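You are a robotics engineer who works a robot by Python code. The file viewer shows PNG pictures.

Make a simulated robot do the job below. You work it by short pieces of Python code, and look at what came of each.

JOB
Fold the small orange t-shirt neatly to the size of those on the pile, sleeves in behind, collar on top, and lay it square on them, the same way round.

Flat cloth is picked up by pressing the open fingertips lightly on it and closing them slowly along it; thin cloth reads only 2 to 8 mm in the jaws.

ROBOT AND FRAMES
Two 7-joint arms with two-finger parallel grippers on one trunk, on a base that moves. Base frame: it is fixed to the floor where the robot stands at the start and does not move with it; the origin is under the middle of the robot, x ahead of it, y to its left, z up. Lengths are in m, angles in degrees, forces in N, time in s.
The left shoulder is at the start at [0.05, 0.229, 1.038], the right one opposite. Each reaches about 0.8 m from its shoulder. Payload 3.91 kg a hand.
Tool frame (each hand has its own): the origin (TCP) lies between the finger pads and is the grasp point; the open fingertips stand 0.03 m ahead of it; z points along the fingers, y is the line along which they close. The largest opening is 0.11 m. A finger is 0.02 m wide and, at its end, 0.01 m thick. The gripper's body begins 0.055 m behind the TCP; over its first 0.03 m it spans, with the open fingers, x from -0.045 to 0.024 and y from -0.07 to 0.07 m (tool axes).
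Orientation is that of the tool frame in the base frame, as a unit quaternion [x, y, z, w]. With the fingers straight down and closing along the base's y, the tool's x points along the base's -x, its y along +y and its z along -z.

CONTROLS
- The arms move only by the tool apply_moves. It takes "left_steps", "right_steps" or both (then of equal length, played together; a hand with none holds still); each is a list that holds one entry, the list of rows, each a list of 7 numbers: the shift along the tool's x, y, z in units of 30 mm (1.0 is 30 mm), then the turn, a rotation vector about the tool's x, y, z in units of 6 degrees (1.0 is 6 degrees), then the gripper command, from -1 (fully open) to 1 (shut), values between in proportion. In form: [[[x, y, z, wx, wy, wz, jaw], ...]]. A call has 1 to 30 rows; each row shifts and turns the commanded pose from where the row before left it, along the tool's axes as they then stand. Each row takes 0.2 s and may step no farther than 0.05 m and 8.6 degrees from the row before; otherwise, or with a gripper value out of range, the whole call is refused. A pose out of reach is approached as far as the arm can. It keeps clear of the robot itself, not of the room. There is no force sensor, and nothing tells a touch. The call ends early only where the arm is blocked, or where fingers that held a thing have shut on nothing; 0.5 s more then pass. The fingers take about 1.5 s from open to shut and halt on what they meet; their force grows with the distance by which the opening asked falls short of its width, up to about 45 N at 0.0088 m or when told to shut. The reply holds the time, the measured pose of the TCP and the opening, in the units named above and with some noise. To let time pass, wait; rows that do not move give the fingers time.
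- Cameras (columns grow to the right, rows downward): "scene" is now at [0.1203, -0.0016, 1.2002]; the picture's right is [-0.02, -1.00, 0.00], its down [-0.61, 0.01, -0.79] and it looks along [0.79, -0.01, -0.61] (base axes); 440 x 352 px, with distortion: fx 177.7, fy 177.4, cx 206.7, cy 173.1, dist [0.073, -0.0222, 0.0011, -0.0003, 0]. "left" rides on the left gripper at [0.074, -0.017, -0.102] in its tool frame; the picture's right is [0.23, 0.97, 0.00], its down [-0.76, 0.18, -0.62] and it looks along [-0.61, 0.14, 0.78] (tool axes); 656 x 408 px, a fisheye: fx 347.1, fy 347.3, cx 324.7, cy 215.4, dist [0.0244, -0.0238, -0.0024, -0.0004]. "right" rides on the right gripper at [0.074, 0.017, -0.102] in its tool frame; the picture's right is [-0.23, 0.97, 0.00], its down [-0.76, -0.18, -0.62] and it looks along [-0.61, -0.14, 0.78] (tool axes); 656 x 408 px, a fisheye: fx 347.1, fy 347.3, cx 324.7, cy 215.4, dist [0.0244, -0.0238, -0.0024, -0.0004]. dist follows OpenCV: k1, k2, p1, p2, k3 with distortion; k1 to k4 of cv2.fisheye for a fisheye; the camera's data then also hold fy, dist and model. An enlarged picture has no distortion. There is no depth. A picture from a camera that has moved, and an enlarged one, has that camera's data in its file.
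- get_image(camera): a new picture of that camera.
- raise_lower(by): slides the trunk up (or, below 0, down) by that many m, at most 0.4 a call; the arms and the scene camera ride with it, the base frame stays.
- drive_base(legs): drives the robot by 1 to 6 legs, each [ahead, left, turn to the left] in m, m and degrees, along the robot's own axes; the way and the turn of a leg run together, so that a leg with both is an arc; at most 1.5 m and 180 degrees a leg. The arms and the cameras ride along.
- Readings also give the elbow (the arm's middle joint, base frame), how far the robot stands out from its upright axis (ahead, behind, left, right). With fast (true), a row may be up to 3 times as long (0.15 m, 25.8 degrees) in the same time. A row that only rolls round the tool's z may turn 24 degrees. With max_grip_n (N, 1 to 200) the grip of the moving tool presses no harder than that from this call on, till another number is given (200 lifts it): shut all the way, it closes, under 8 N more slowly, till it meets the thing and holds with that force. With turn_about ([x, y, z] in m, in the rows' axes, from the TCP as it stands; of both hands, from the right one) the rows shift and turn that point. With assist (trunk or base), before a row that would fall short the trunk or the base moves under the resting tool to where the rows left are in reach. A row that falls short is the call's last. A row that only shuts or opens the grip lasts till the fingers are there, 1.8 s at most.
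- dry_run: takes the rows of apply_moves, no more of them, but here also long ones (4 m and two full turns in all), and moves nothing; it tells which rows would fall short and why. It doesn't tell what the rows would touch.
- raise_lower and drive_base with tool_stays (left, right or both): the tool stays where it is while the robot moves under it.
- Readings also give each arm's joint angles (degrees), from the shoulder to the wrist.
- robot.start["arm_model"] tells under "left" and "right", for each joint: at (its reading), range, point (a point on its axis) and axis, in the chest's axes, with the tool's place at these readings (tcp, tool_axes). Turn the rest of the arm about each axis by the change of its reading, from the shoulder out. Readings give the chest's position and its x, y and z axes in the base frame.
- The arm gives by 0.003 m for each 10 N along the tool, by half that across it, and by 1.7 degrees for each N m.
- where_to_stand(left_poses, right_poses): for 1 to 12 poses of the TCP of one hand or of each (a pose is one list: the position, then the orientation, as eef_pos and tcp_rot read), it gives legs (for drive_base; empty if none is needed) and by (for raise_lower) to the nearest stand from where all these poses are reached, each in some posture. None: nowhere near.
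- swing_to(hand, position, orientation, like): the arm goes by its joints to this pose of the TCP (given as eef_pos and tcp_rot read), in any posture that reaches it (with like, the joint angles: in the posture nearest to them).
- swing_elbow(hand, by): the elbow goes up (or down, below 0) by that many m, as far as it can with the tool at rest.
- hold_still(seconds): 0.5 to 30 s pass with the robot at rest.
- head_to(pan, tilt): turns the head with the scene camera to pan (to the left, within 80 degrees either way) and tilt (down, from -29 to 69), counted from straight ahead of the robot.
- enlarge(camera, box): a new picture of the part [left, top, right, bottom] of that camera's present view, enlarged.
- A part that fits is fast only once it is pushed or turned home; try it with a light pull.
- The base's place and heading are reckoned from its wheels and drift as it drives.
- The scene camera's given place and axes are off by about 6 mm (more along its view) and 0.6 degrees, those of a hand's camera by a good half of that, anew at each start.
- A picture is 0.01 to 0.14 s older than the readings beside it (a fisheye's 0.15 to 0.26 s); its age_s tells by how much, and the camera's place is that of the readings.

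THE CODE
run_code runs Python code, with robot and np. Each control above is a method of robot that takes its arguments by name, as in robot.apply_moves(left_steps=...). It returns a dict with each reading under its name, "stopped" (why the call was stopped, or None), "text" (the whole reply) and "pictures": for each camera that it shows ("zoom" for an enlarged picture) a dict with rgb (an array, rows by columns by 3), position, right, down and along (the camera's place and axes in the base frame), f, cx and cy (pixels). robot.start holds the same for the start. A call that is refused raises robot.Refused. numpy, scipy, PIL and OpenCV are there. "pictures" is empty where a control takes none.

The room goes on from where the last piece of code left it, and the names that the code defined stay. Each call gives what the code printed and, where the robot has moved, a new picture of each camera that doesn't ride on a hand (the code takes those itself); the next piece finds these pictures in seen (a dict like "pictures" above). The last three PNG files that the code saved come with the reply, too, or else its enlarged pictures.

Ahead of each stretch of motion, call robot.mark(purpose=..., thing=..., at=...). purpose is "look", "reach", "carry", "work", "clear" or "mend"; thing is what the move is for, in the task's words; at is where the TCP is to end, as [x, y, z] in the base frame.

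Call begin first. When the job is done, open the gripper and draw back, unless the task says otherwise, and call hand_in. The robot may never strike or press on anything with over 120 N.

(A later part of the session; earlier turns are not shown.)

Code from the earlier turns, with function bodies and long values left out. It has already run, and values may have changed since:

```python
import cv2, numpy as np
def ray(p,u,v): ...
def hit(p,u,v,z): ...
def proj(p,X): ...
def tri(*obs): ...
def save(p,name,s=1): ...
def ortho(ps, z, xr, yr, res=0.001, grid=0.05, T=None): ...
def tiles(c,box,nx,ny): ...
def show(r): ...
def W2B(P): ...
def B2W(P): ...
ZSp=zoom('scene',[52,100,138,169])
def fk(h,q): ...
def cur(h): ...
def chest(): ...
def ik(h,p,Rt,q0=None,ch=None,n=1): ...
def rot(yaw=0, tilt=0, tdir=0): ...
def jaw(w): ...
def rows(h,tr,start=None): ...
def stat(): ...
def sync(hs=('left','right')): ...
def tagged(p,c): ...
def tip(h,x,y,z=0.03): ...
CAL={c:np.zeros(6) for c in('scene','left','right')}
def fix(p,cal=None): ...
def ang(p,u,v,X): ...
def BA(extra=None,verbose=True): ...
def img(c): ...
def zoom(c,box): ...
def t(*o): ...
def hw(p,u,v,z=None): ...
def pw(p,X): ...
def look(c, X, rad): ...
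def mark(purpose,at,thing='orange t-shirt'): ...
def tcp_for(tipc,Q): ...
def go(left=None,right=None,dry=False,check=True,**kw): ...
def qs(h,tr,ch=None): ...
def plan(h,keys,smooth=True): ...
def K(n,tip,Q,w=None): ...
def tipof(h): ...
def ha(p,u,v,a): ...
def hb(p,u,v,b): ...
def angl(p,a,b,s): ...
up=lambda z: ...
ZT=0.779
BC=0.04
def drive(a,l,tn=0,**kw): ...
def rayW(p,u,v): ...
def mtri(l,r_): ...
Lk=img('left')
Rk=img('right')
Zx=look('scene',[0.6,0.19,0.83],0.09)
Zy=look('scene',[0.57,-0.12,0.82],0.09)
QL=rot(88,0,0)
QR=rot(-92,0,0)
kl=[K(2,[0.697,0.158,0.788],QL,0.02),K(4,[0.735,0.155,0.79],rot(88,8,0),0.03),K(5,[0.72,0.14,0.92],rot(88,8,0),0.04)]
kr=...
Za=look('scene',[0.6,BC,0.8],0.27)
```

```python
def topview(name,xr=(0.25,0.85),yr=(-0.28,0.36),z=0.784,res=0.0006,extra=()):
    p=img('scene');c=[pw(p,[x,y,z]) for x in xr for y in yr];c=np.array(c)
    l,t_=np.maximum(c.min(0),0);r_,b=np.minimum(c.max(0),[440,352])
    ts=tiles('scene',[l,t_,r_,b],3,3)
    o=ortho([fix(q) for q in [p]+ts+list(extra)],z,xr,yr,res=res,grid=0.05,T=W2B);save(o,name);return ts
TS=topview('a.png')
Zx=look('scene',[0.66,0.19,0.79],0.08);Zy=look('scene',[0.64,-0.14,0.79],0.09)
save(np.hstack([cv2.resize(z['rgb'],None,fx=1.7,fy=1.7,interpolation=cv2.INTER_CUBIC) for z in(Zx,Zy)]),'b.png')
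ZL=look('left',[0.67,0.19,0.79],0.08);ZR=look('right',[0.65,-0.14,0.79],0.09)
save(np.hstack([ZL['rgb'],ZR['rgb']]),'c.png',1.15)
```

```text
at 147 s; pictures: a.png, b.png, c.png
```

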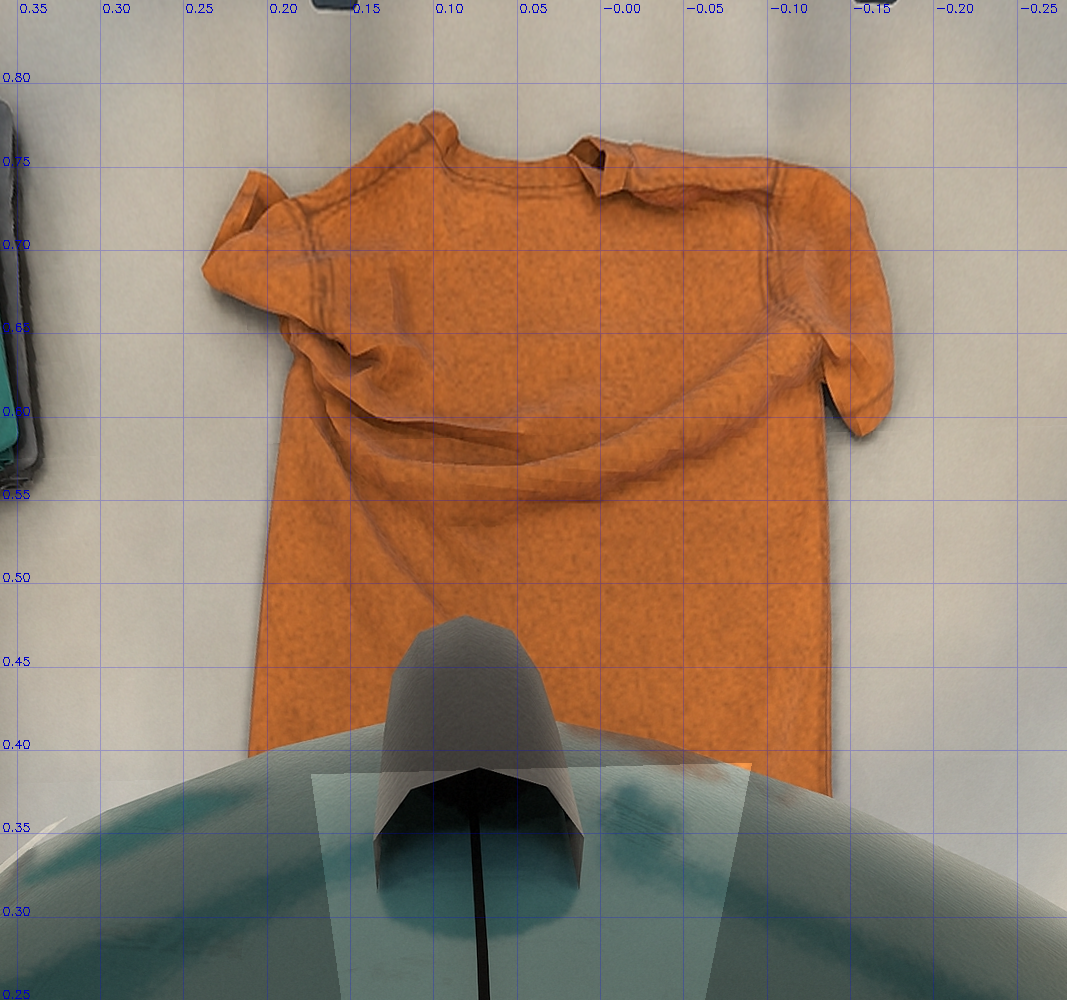

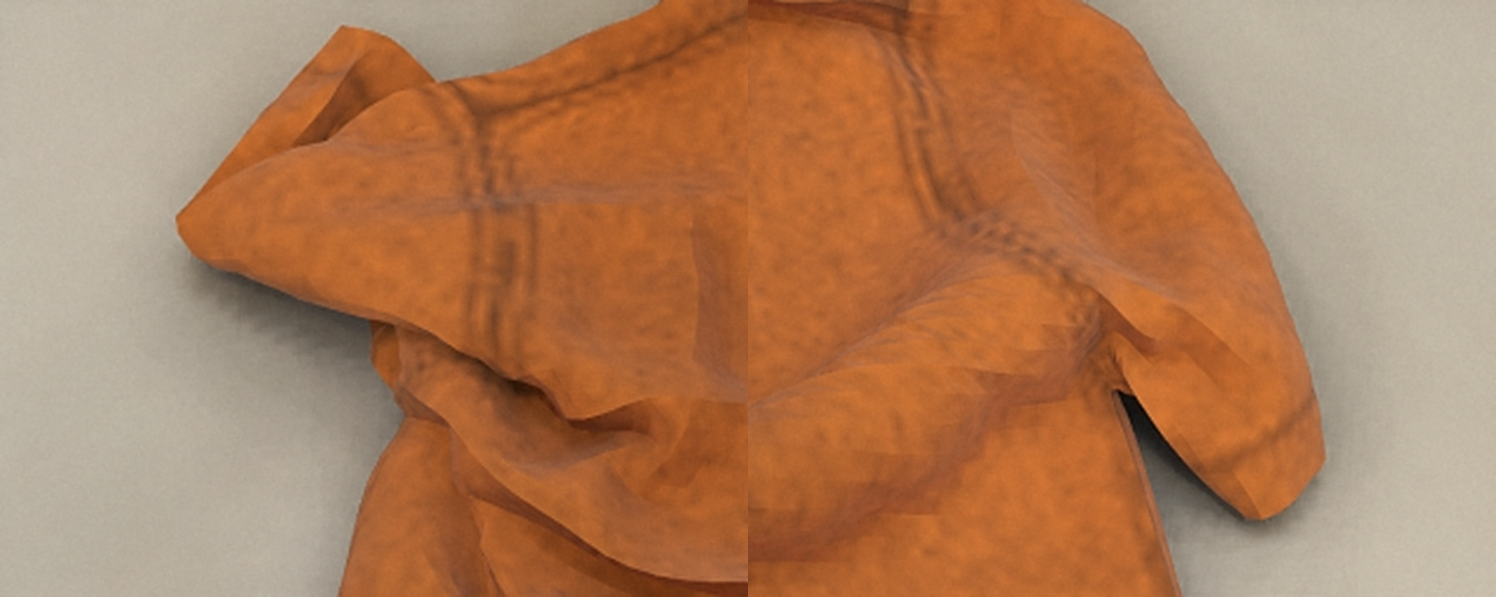

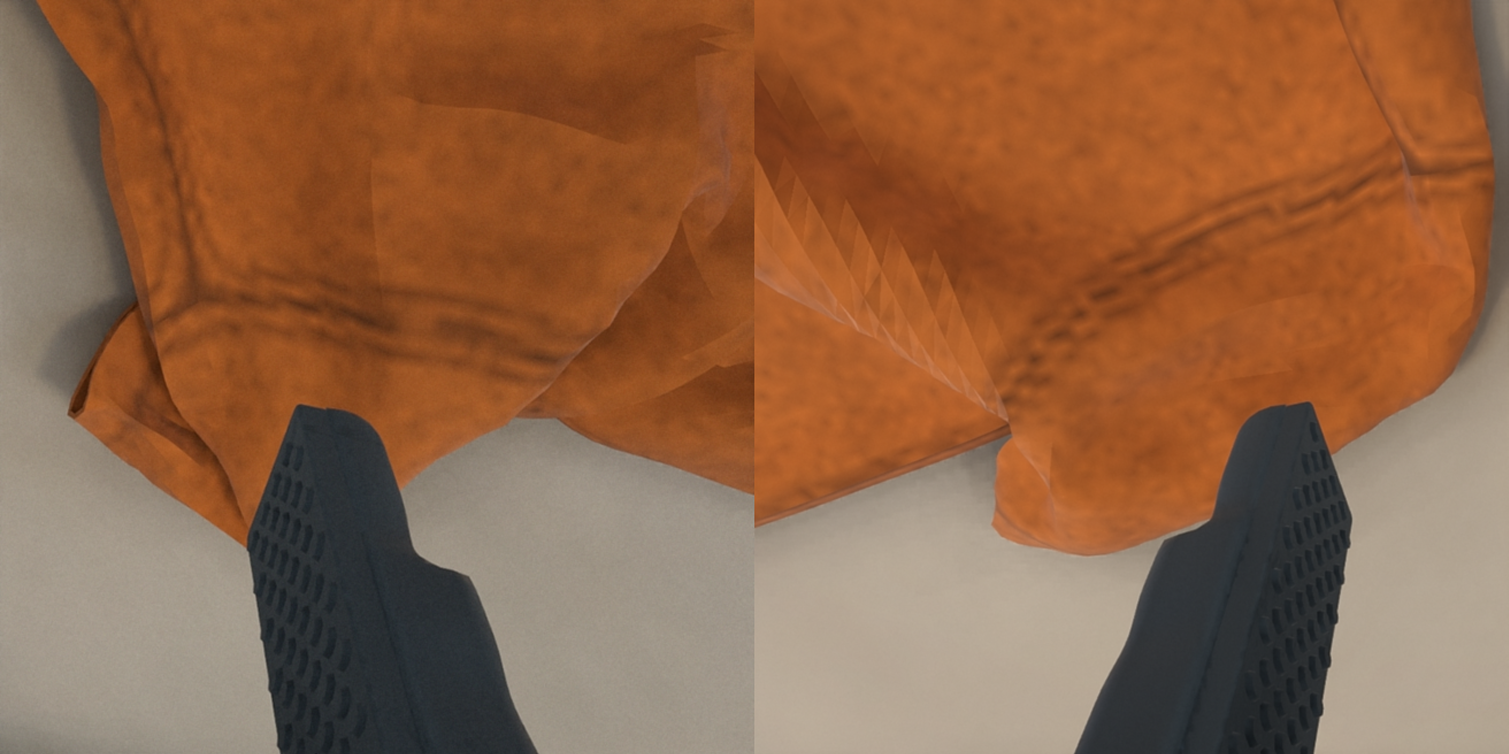

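```python
t((Zx,345/1.7,27/1.7),(ZL,70/1.15,412/1.15))
t((Zx,436/1.7,80/1.7),(ZL,135/1.15,306/1.15))
t((Zx,485/1.7,125/1.7),(ZL,200/1.15,297/1.15))
t((Zy,(1323-748)/1.7,462/1.7),(ZR,(995-754)/1.15,525/1.15))
t((Zy,(1255-748)/1.7,518/1.7),(ZR,(998-754)/1.15,455/1.15))
t((Zy,(1118-748)/1.7,392/1.7),(ZR,(1008-754)/1.15,428/1.15))
for z in(0.785,0.795,0.805):print(hw(Zx,178/1.7,225/1.7,z),hw(Zy,(1323-748)/1.7,462/1.7,z),hw(Zy,(1255-748)/1.7,518/1.7,z),hw(Zy,(1250-748)/1.7,240/1.7,z))
```

```text
[0.731  0.204  0.7993] [0.0021 0.0021]
[0.7224 0.1815 0.7908] [0.0042 0.0042]
[0.7084 0.1717 0.7938] [0.0012 0.0012]
[ 0.5909 -0.1571  0.7986] [0.0085 0.0085]
[ 0.5915 -0.1485  0.7765] [0.0097 0.0097]
[ 0.6097 -0.1254  0.7983] [0.0015 0.0015]
[0.6856 0.2378 0.785 ] [ 0.6026 -0.1732  0.785 ] [ 0.5878 -0.1552  0.785 ] [ 0.6636 -0.1711  0.785 ]
[0.6771 0.235  0.795 ] [ 0.5957 -0.1683  0.795 ] [ 0.5811 -0.1507  0.795 ] [ 0.6555 -0.1663  0.795 ]
[0.6685 0.2322 0.805 ] [ 0.5887 -0.1634  0.805 ] [ 0.5744 -0.1462  0.805 ] [ 0.6473 -0.1614  0.805 ]
at 147 s; pictures: none, as the robot has not moved
```

```python
CAL0={k:v.copy() for k,v in CAL.items()}
s=BA(extra=lambda x,cal:[(x[20]-0.779)/0.0015])
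Zp2=look('scene',[0.66,0.44,0.81],0.19)
o1=ortho([fix(Zp2)],0.812,(0.48,0.82),(0.28,0.6),res=0.0005,grid=0.05,T=W2B)
o2=ortho([fix(ZSp)],0.812,(0.48,0.82),(0.28,0.6),res=0.0005,grid=0.05,T=W2B)
save(np.hstack([o1,o2]),'a.png');save(Zp2,'b.png',2)
```

```text
scene [-3.8831 -0.3979  1.3   ] [ 0.2717  0.3623 -0.7538]
left [ 2.1502 -2.0807  1.6252] [-0.115  -0.0762  0.1317]
right [1.0193 2.7341 2.8626] [-0.2468 -0.1465 -0.3522]
dy,dz,zt,a0,b0,D,W,th [ 0.0017  0.      0.7795  0.2829 -0.5848  0.6175  1.3744  0.0199] sd [0.0005 0.0009 0.0014 0.0021 0.0028 0.0028 0.0049 0.0022] cost 12.478513738434689 150
cr [0.5285 0.3716 0.8141]
cl [0.5189 0.4751 0.8135]
ln [0.5406 0.5213 0.8211]
lu [0.5369 0.5281 0.8102]
gr [0.5326 0.3724 0.7927]
h1 [ 0.5709 -0.2005  0.8361]
h3 [ 0.4893 -0.0048  0.7881]
h4 [ 0.4948 -0.0021  0.788 ]
h5 [ 0.4873 -0.0494  0.7944]
at 147 s; pictures: a.png, b.png
```

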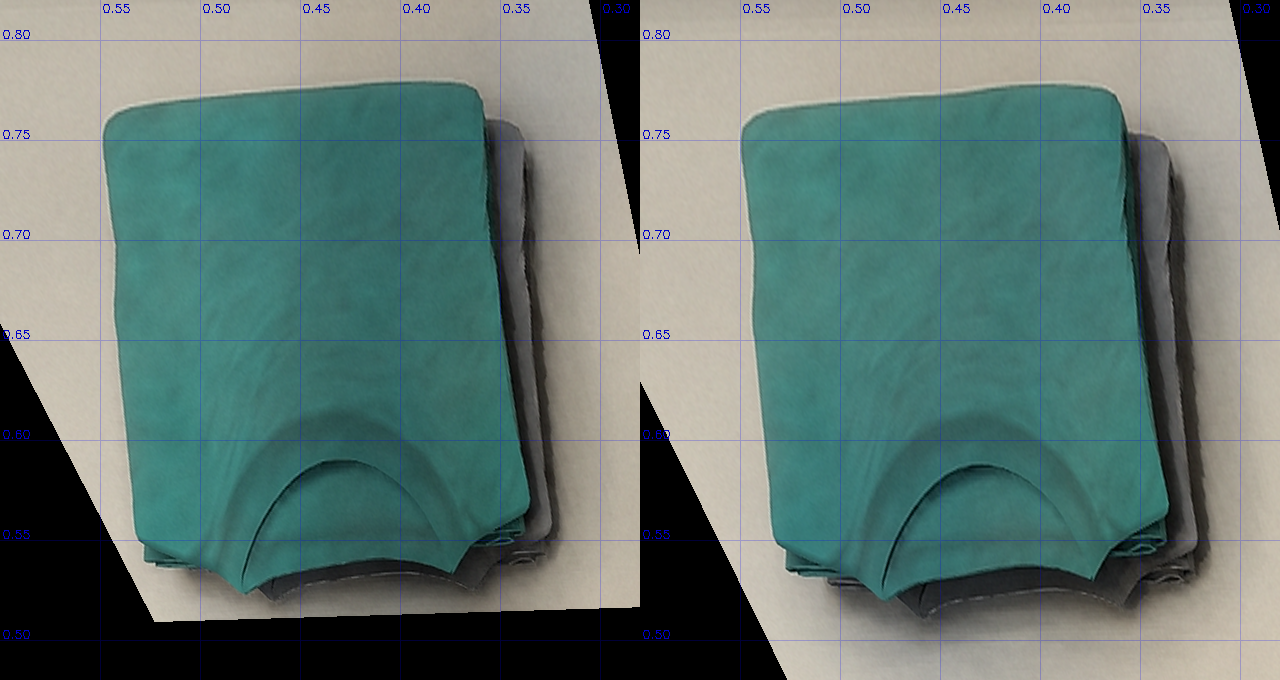

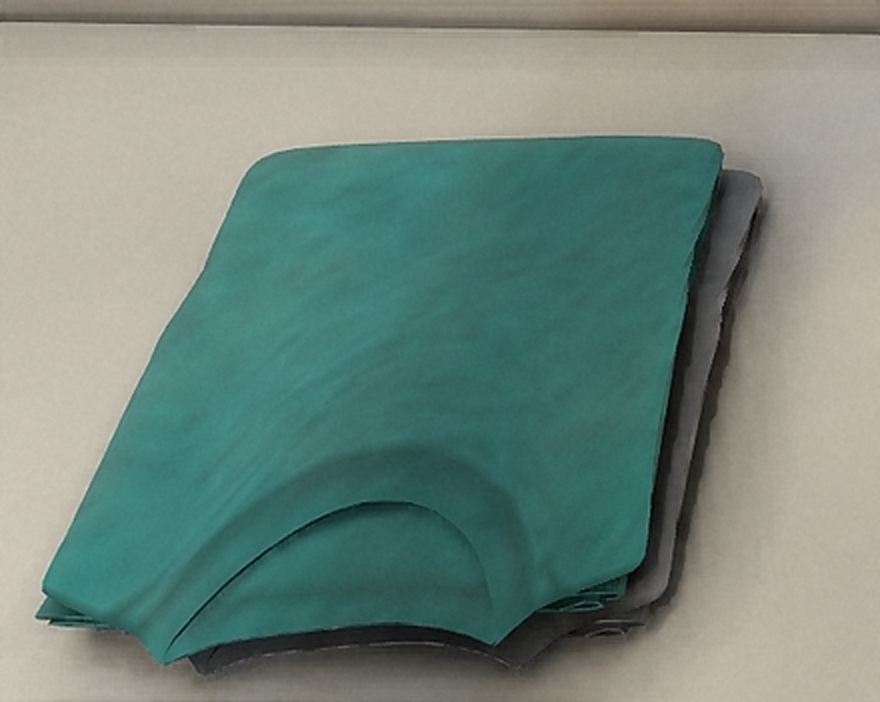

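```python
QL=rot(61,0,0);cL=np.array([0.729,0.211,0])
QR=rot(-20,10,10)
kl=[K(6,cL+up(0.83),QL,0.036),K(4,cL+up(0.786),QL,0.036)]
kr=[K(8,[0.705,-0.014,0.82],QR,0.018),K(3,[0.712,-0.013,0.788],QR,0.018),K(5,[0.775,-0.011,0.789],rot(-20,15,10),0.018),K(3,[0.785,-0.011,0.83],rot(-20,15,10),0.018),K(6,[0.62,-0.08,0.95],rot(-20,5,10),0.04)]
mark('work',cL+up(0.816))
r=go(left=kl,right=kr)
ZL=look('left',cL+up(0.79),0.06);save(ZL,'b.png',1.3)
Za=look('scene',[0.72,0.07,0.79],0.18);save(Za,'a.png',2.3)
```

```text
Traceback (most recent call last):
  File "code77", line 7, in <module>
    r=go(left=kl,right=kr)
  File "code17", line 10, in go
    return _go(left=left,right=right,dry=dry,**kw)
  File "code9", line 78, in go
    r=robot.apply_moves(**{h+'_steps':[rs[h][i:i+30]] for h in rs},**kw);ST['r']=r
Refused: row 1 steps farther than a row can; nothing moved
at 147 s; pictures: scene
```

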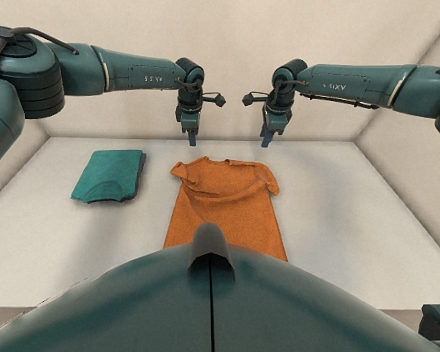

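```python
kr[0]=K(10,[0.705,-0.014,0.82],QR,0.018)
r=go(left=kl,right=kr)
ZL=look('left',cL+up(0.79),0.06);save(ZL,'b.png',1.3)
Za=look('scene',[0.72,0.07,0.79],0.18);save(Za,'a.png',2.3)
```

```text
left [0.7288 0.2104 0.8156] err [-0.0002 -0.0006 -0.0004] 0.3 w 0.0351 q [78.9, 2.3, -114.9, 29.0, -72.7, 68.3, -93.9]
right [ 0.6178 -0.0809  0.9802] err [ 0.0004 -0.0005  0.0003] 0.2 w 0.0403 q [101.3, 38.7, -107.1, 96.8, -86.2, 75.6, -102.2]
t 152.7 chest [0.1173 0.083  1.1796] stopped None out [0.68, 0.3, 0.3, 0.48]
at 153 s; pictures: scene, b.png, a.png
```

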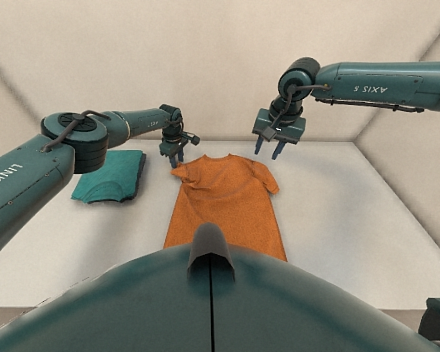

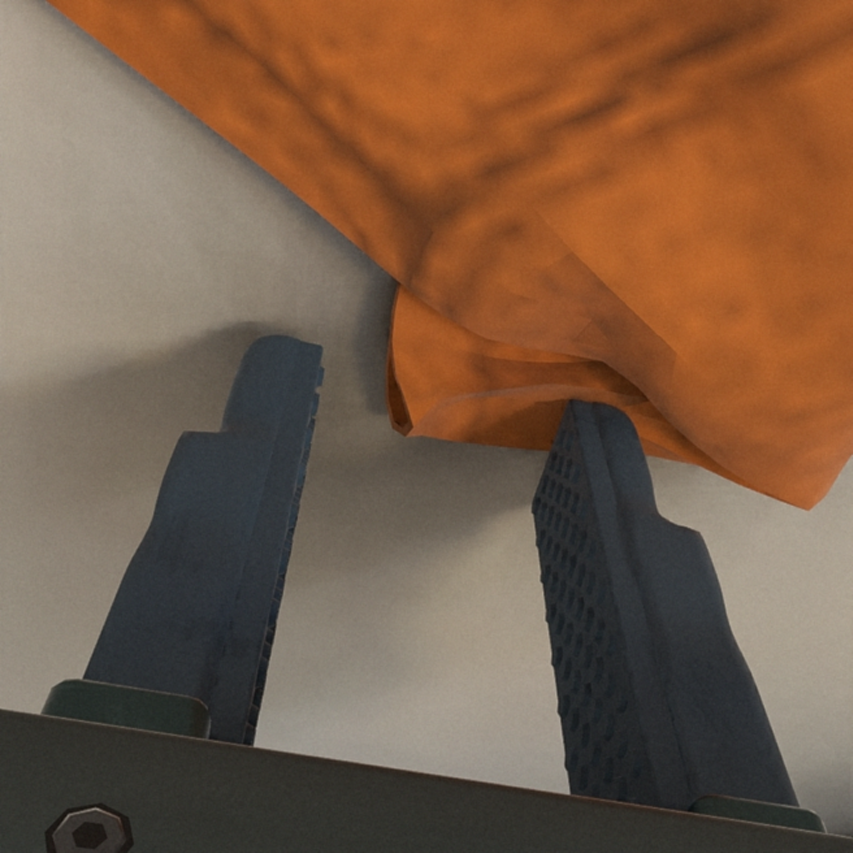

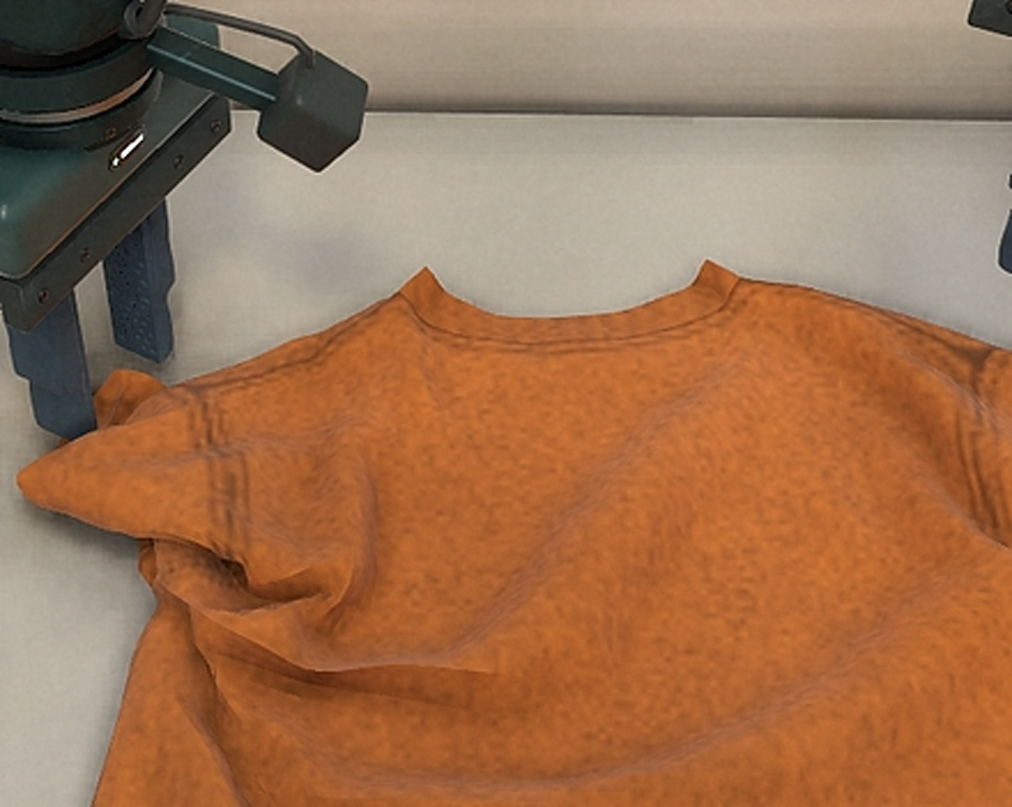

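```python
cL2=cL+0.007*QL[:,0]-0.003*QL[:,1]
r=go(left=[K(1,cL+up(0.79)+0.003*QL[:,0],QL,0.036),K(1,cL2+up(0.789),QL,0.036),K(2,cL2+up(0.7795),QL,0.036),K(6,cL2+up(0.7795),QL,0.0),(1,None,None,0.0)],smooth=False)
ZL=look('left',cL+up(0.79),0.06);save(ZL,'b.png',1.3)
```

```text
left [0.7279 0.203  0.8113] err [-0.0003 -0.0004  0.0018] 0.3 w 0.0029 q [78.0, 0.7, -114.7, 26.8, -72.8, 68.4, -94.7]
right [ 0.6173 -0.0807  0.98  ] err [-0.0001 -0.0002  0.0001] 0.2 w 0.0403 q [101.2, 38.6, -107.2, 96.7, -86.1, 75.6, -102.3]
t 161.4 chest [0.1167 0.0829 1.1799] stopped None out [0.67, 0.3, 0.3, 0.48]
at 161 s; pictures: scene, b.png
```

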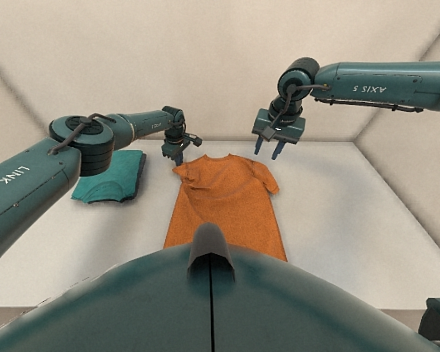

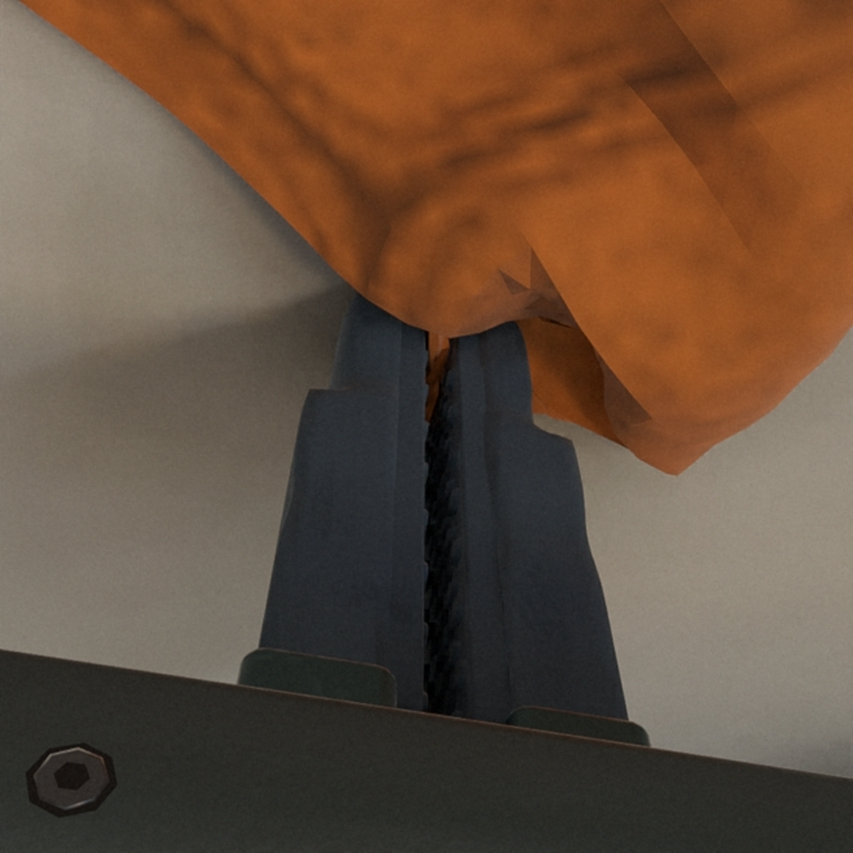

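```python
mark('work',[0.655,0.265,0.825])
r=go(left=[K(4,[0.72,0.245,0.808],rot(52,0,0),0),K(5,[0.655,0.266,0.797],rot(35,0,0),0)])
Za=look('scene',[0.62,0.06,0.79],0.26);save(Za,'a.png',2.3)
save(img('left'),'b.png',1.3);save(img('right'),'c.png',1.3)
```

```text
left [0.6549 0.266  0.8269] err [-0.0001 -0.     -0.0001] 0.1 w 0.0026 q [88.4, 24.9, -119.9, 71.1, -80.6, 60.8, -101.8]
right [ 0.6177 -0.0806  0.9799] err [ 0.0003 -0.0002  0.    ] 0.1 w 0.0403 q [101.3, 38.6, -107.1, 96.7, -86.0, 75.7, -102.3]
t 163.6 chest [0.1173 0.083  1.1787] stopped None out [0.59, 0.3, 0.42, 0.48]
at 164 s; pictures: scene, a.png, b.png, c.png
```

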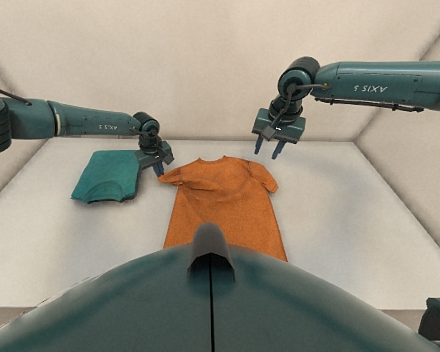

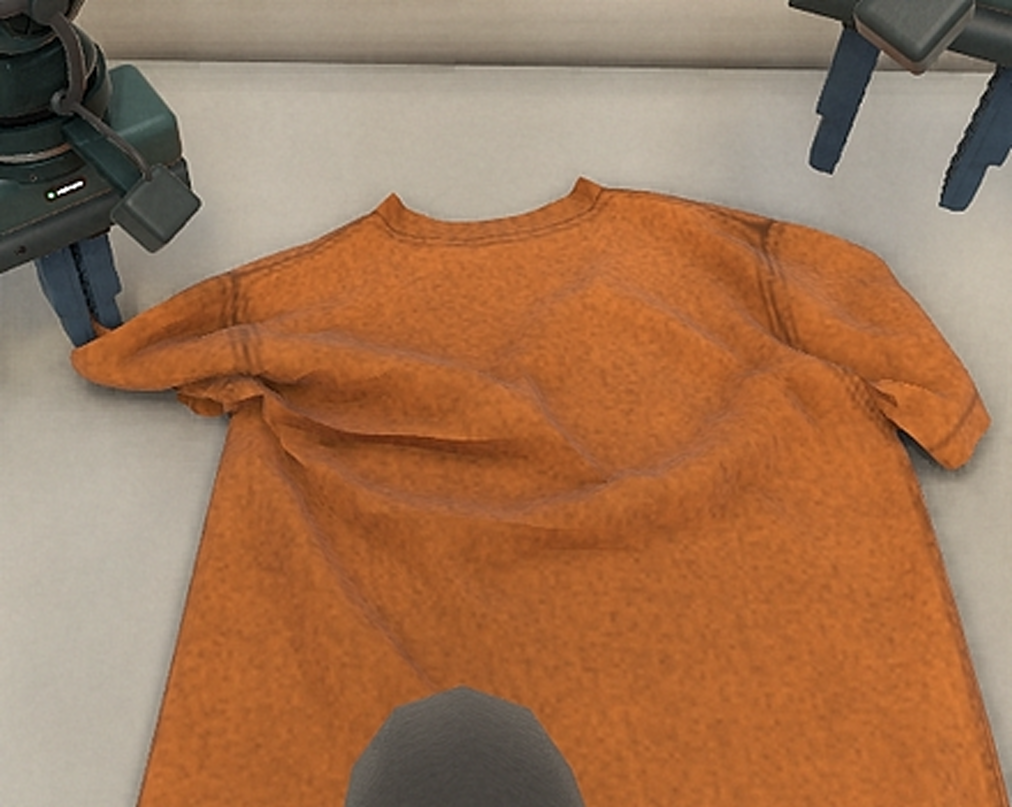

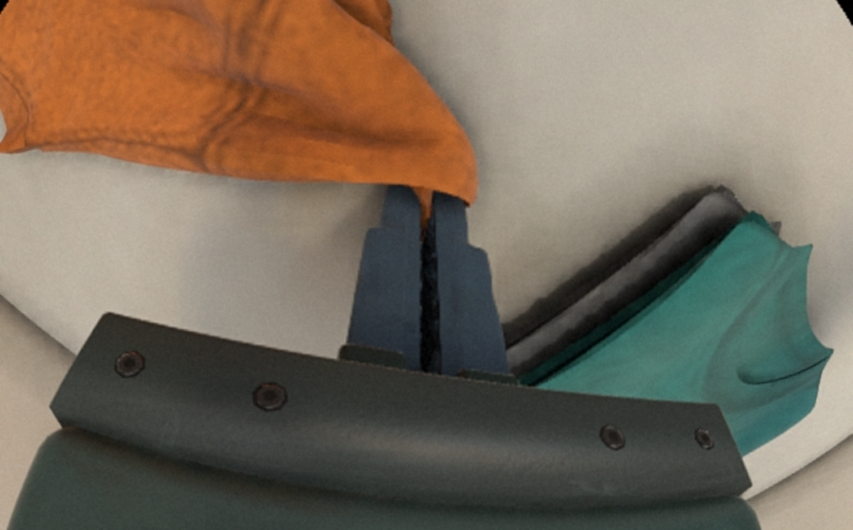

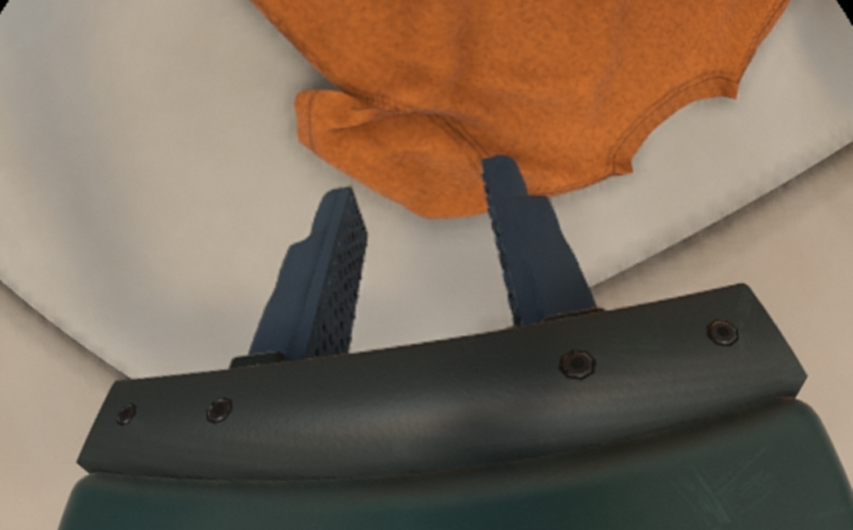

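```python
Zx=look('scene',[0.65,0.22,0.79],0.075);save(Zx,'a.png',2.4)
ZL=zoom('left',[130,0,400,200]);save(ZL,'b.png',1.6)
ZR=look('right',[0.63,0.2,0.79],0.08);save(ZR,'c.png',1.3)
```

```text
at 164 s; pictures: a.png, b.png, c.png
```

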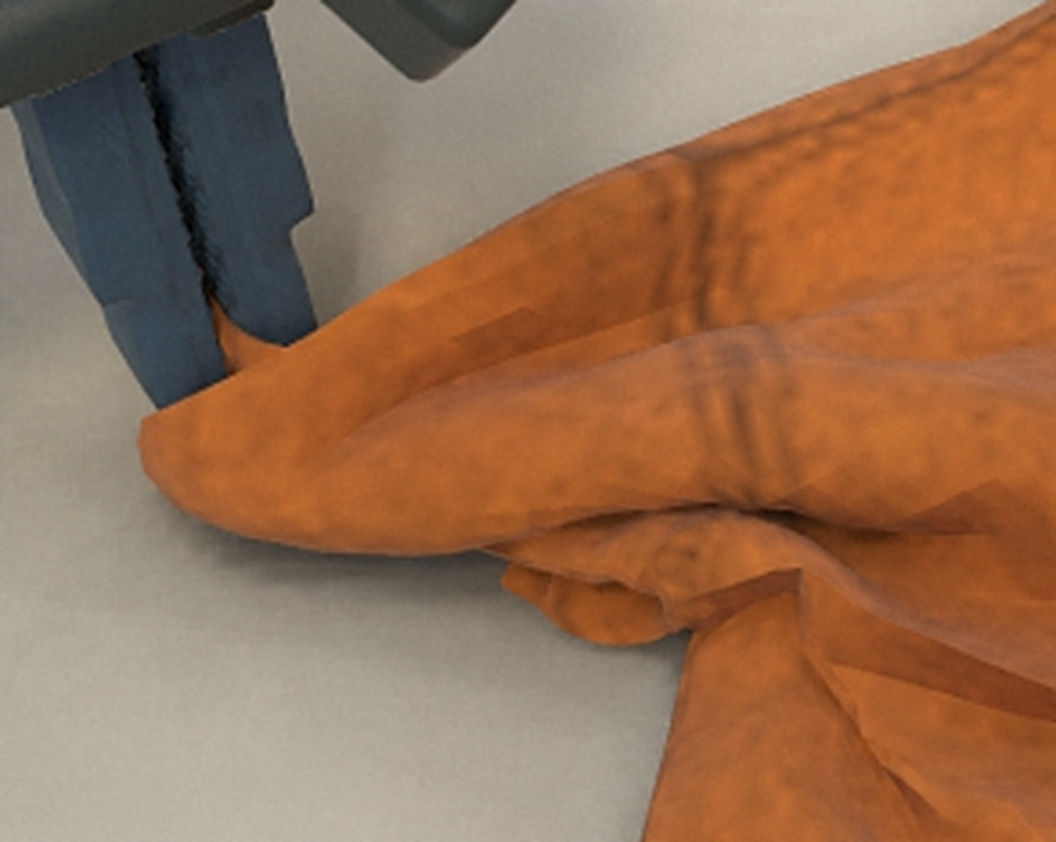

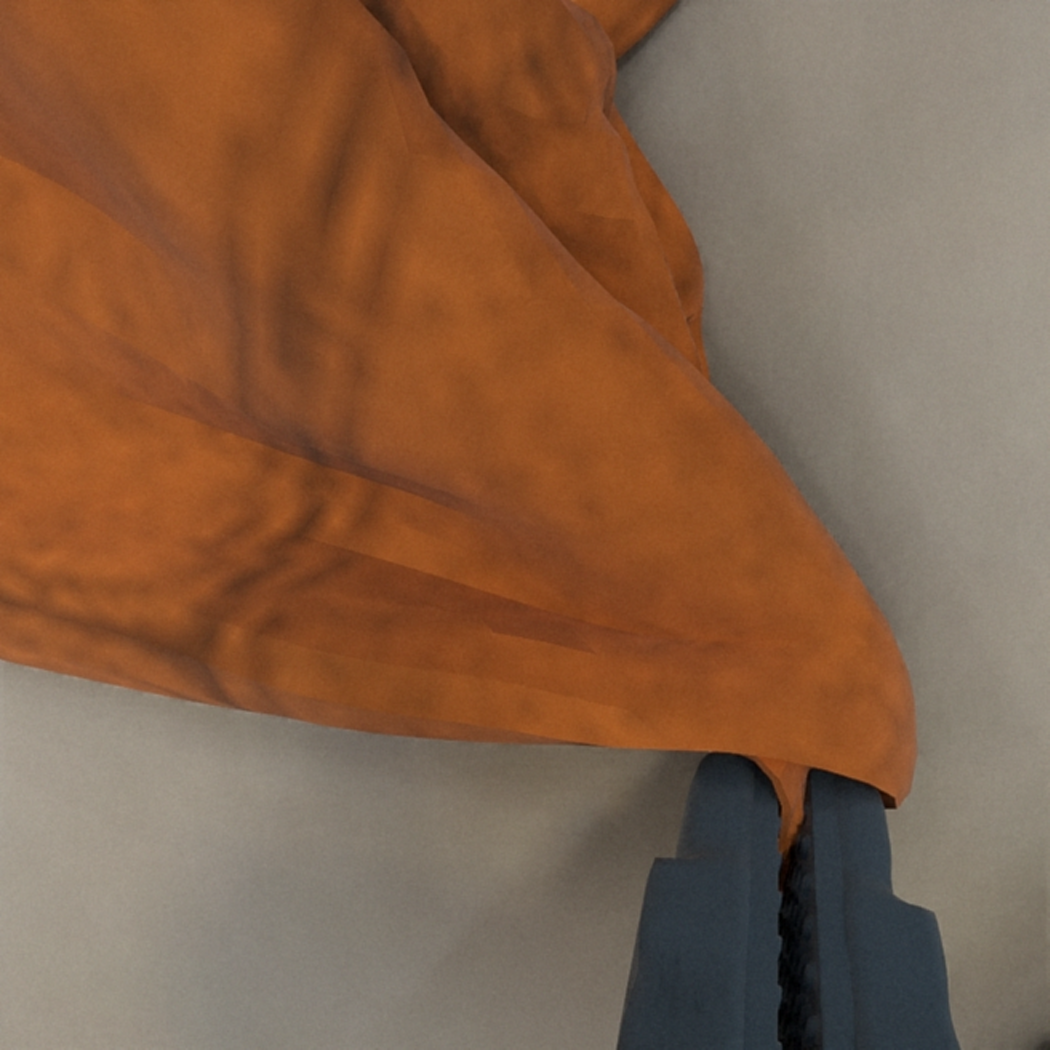

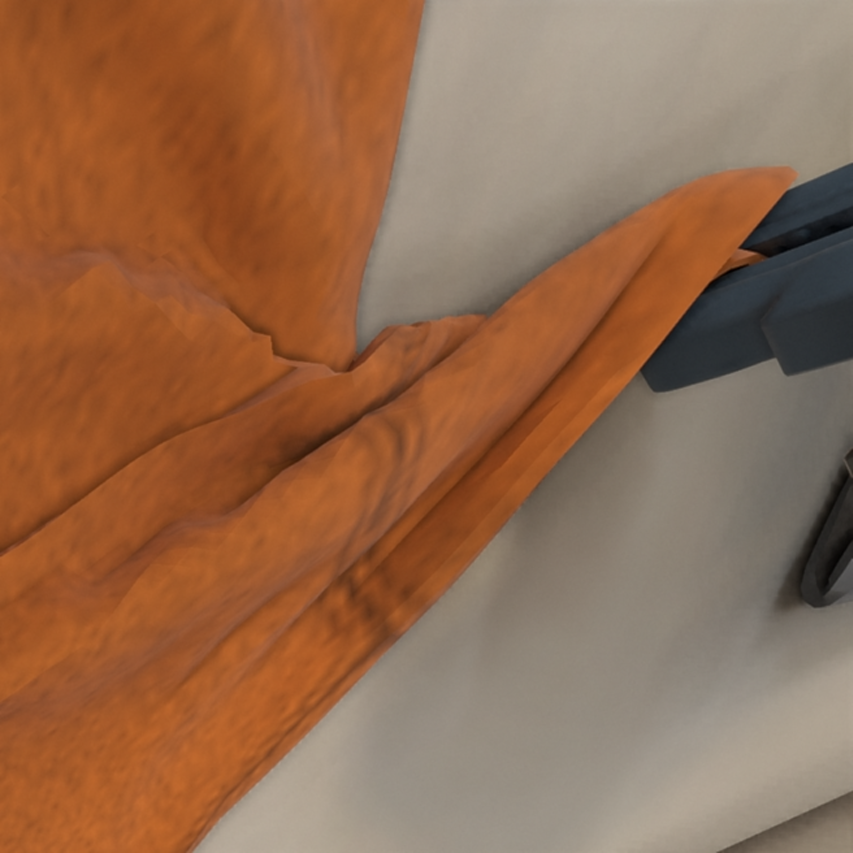

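```python
QL=rot(35,20,-10)
mark('work',[0.68,0.265,0.87])
r=go(left=[K(5,[0.695,0.268,0.845],QL,0)])
mark('reach',[0.31,0.21,0.81],'hem of the orange t-shirt')
drive(-0.08,-0.045,tool_stays='left')
TS=topview('a.png')
Zx=look('scene',[0.66,0.21,0.81],0.09);save(Zx,'b.png',2)
```

```text
left [0.6847 0.2692 0.8735] err [-0.0002 -0.0006  0.0003] 0.1 w 0.0026 q [95.4, 32.2, -122.2, 85.5, -99.5, 46.9, -85.5]
right [ 0.6178 -0.0807  0.9798] err [ 0.0003 -0.0003 -0.0001] 0.1 w 0.0403 q [101.3, 38.6, -107.1, 96.7, -86.0, 75.7, -102.3]
t 165.1 chest [0.1173 0.0829 1.1787] stopped None out [0.6, 0.3, 0.45, 0.48]
left [0.6837 0.2674 0.8734] err [0. 0. 0.] 0.0 w 0.0026 q [88.6, 27.1, -115.2, 58.7, -85.4, 48.7, -112.0]
right [ 0.5377 -0.1285  0.9798] err [0. 0. 0.] 0.0 w 0.0403 q [101.3, 38.6, -107.1, 96.7, -86.0, 75.7, -102.3]
t 167.6 chest [0.0372 0.0351 1.1787] stopped None out [0.68, 0.3, 0.42, 0.48]
at 168 s; pictures: scene, a.png, b.png
```

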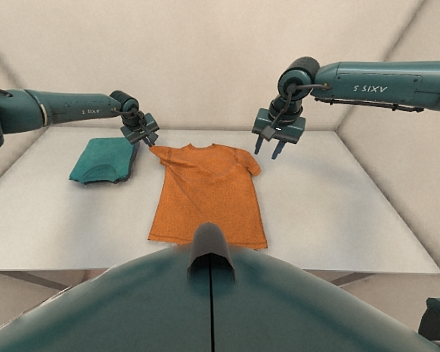

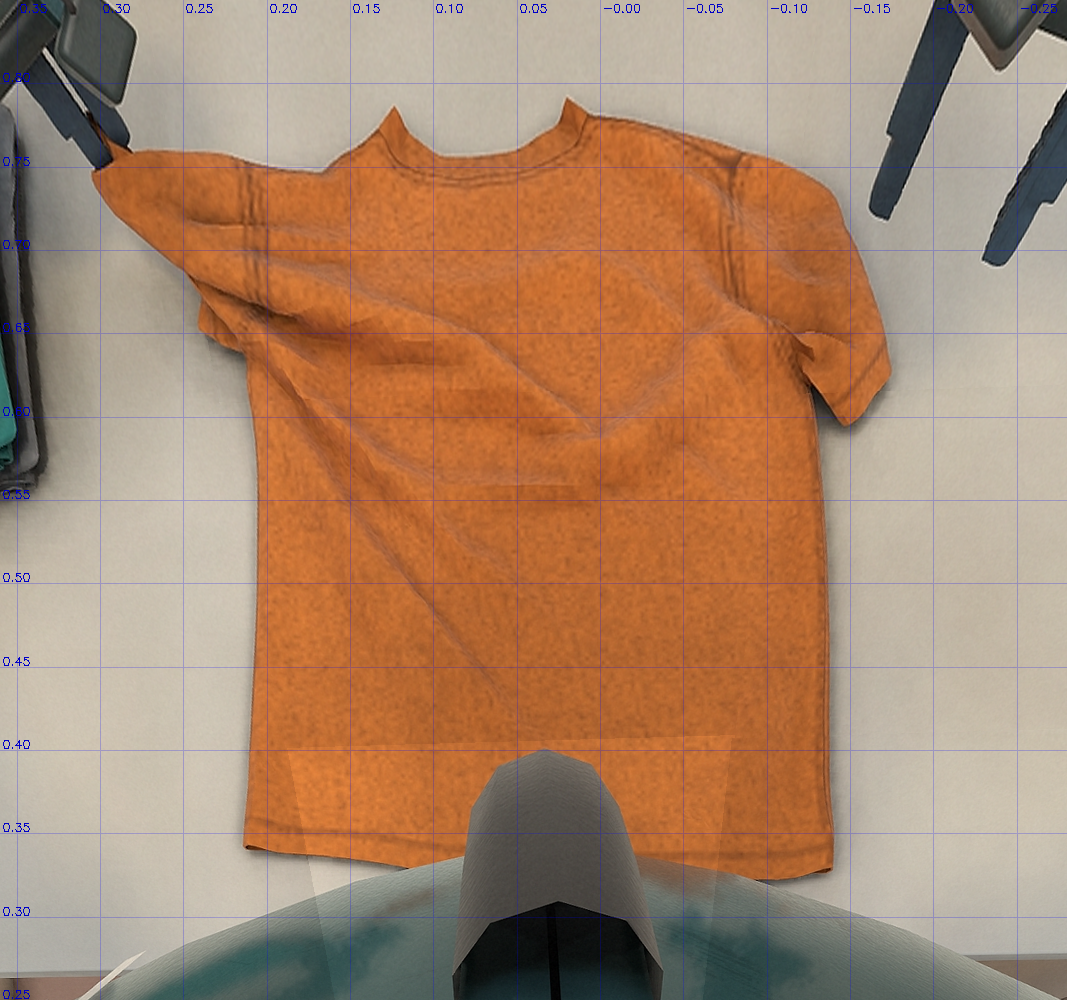

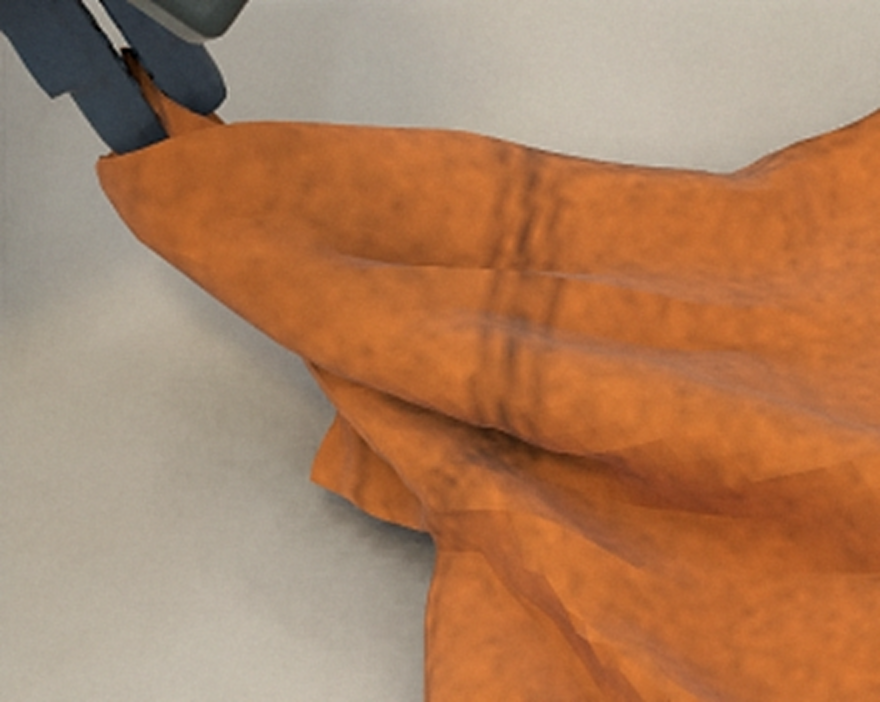

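```python
QR=rot(0,3,-90);cR=np.array([0.358,0.202,0])
kr=[K(7,[0.42,0.07,0.92],rot(-8,4,0),0.042),K(6,cR+up(0.83),QR,0.042),K(4,cR+up(0.787),QR,0.042)]
d=go(right=kr,dry=True);qs('right',plan('right',kr))
```

```text
right 17 rows; max step 0.039 1.7
every row is in reach
3 [ 0.4914 -0.0547  0.9709] [ 101.   30. -107.  103.  -88.   75.  -92.] 0.0 0.0
6 [0.4327 0.0425 0.9563] [  99.   15. -106.  105.  -89.   75.  -80.] 0.0 0.0
9 [0.3912 0.1267 0.9261] [  95.   -2. -106.   96.  -89.   75.  -77.] 0.0 0.0
12 [0.3607 0.1971 0.8743] [  87.  -17. -109.   80.  -90.   74.  -80.] 0.0 0.0
15 [0.358  0.2036 0.8339] [  82.  -20. -113.   74.  -92.   72.  -83.] 0.0 0.0
17 [0.358  0.2036 0.817 ] [  80.  -20. -114.   72.  -93.   71.  -84.] 0.0 0.0
at 168 s; pictures: scene
```

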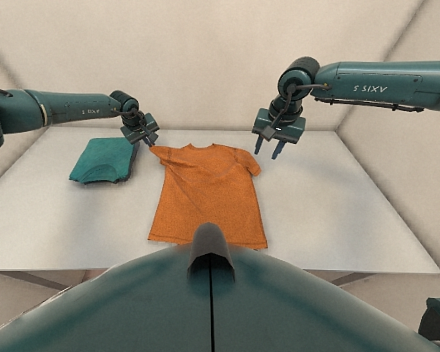

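```python
mark('reach',cR+up(0.81),'hem of the orange t-shirt')
r=go(right=kr)
ZR=look('right',cR+up(0.785),0.06);save(ZR,'b.png',1.3)
```

```text
left [0.6841 0.2676 0.8731] err [ 0.0004  0.0002 -0.0003] 0.0 w 0.0026 q [88.5, 27.1, -115.3, 58.8, -85.4, 48.7, -112.0]
right [0.3577 0.2038 0.8165] err [-0.0003  0.0002 -0.0005] 0.2 w 0.0403 q [79.7, -20.1, -113.9, 72.6, -93.4, 70.8, -84.0]
t 171.8 chest [0.0376 0.0354 1.1791] stopped None out [0.68, 0.3, 0.42, 0.3]
at 172 s; pictures: scene, b.png
```

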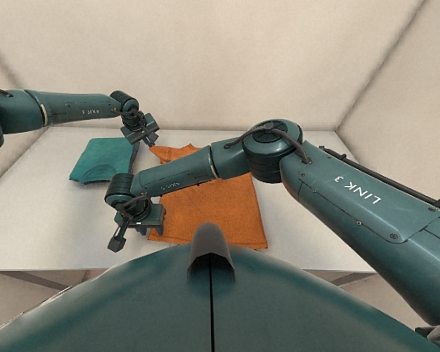

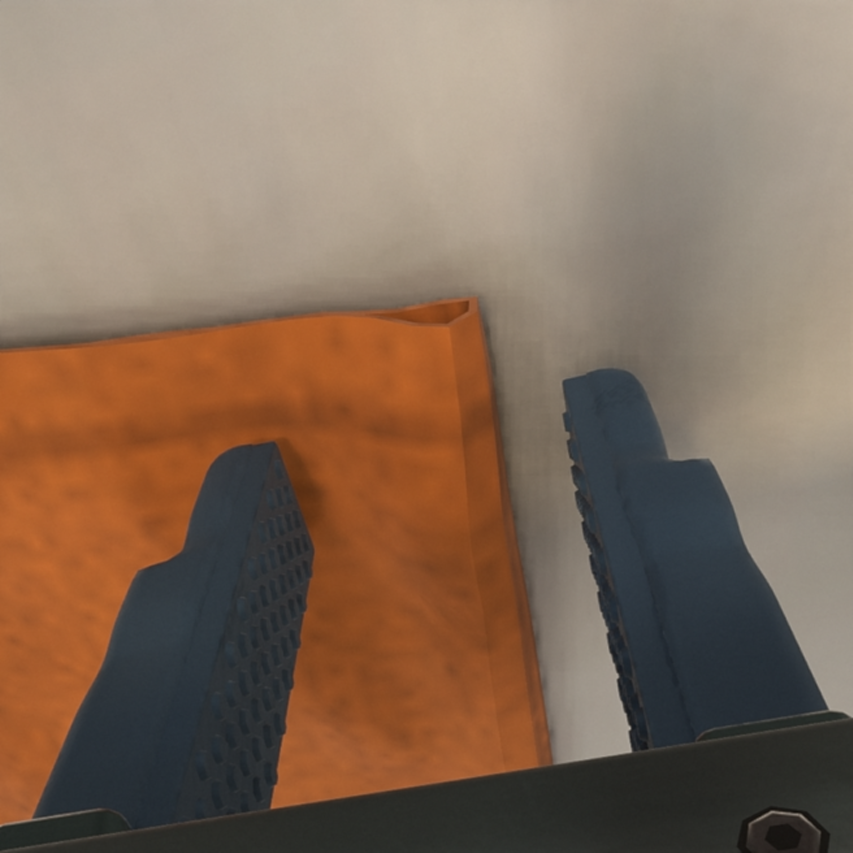

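```python
cR=np.array([0.355,0.199,0])
r=go(right=[K(3,cR+up(0.7785),QR,0.042)])
e=tipof('right')[2]-0.7785
if e<0.0007:
    r=go(right=[K(1,cR+up(0.776),QR,0.042)])
r=go(right=[(7,None,None,0.0),(1,None,None,0.0)])
ZR=look('right',cR+up(0.785),0.06);save(ZR,'b.png',1.3)
```

```text
left [0.684  0.2676 0.8732] err [ 0.0003  0.0002 -0.0002] 0.0 w 0.0026 q [88.5, 27.1, -115.3, 58.7, -85.4, 48.6, -112.0]
right [0.3561 0.2015 0.8106] err [0.0011 0.0009 0.0021] 0.4 w 0.0403 q [77.1, -19.0, -112.4, 73.0, -96.9, 72.0, -83.6]
t 172.7 chest [0.0375 0.0353 1.1796] stopped None out [0.68, 0.3, 0.42, 0.3]
left [0.6839 0.2674 0.8733] err [ 0.0002  0.     -0.0001] 0.0 w 0.0026 q [88.5, 27.1, -115.3, 58.7, -85.4, 48.6, -112.0]
right [0.3552 0.2011 0.8108] err [0.0002 0.0005 0.0023] 0.3 w 0.0035 q [77.1, -19.3, -112.4, 72.7, -96.6, 72.5, -83.5]
t 180.5 chest [0.0373 0.0352 1.1794] stopped None out [0.68, 0.3, 0.42, 0.3]
at 181 s; pictures: scene, b.png
```

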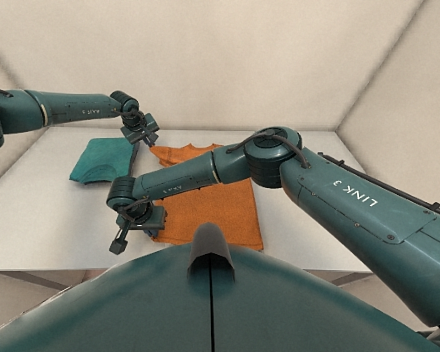

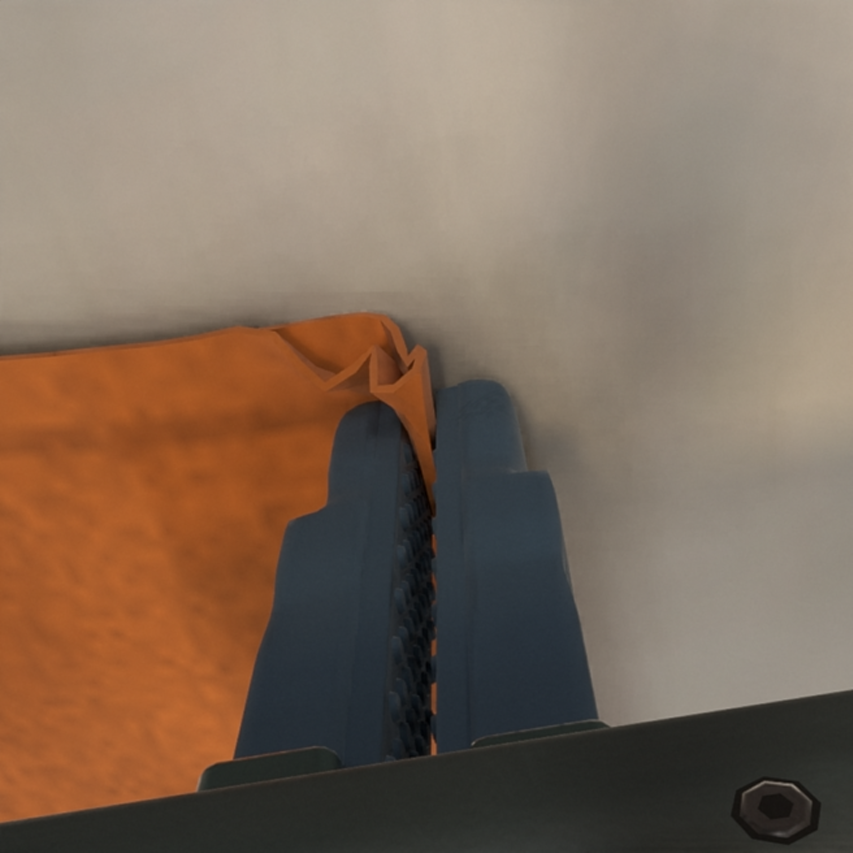

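```python
TS=topview('a.png')
save(img('left'),'b.png',1.3);save(img('right'),'c.png',1.3)
```

```text
at 181 s; pictures: a.png, b.png, c.png
```

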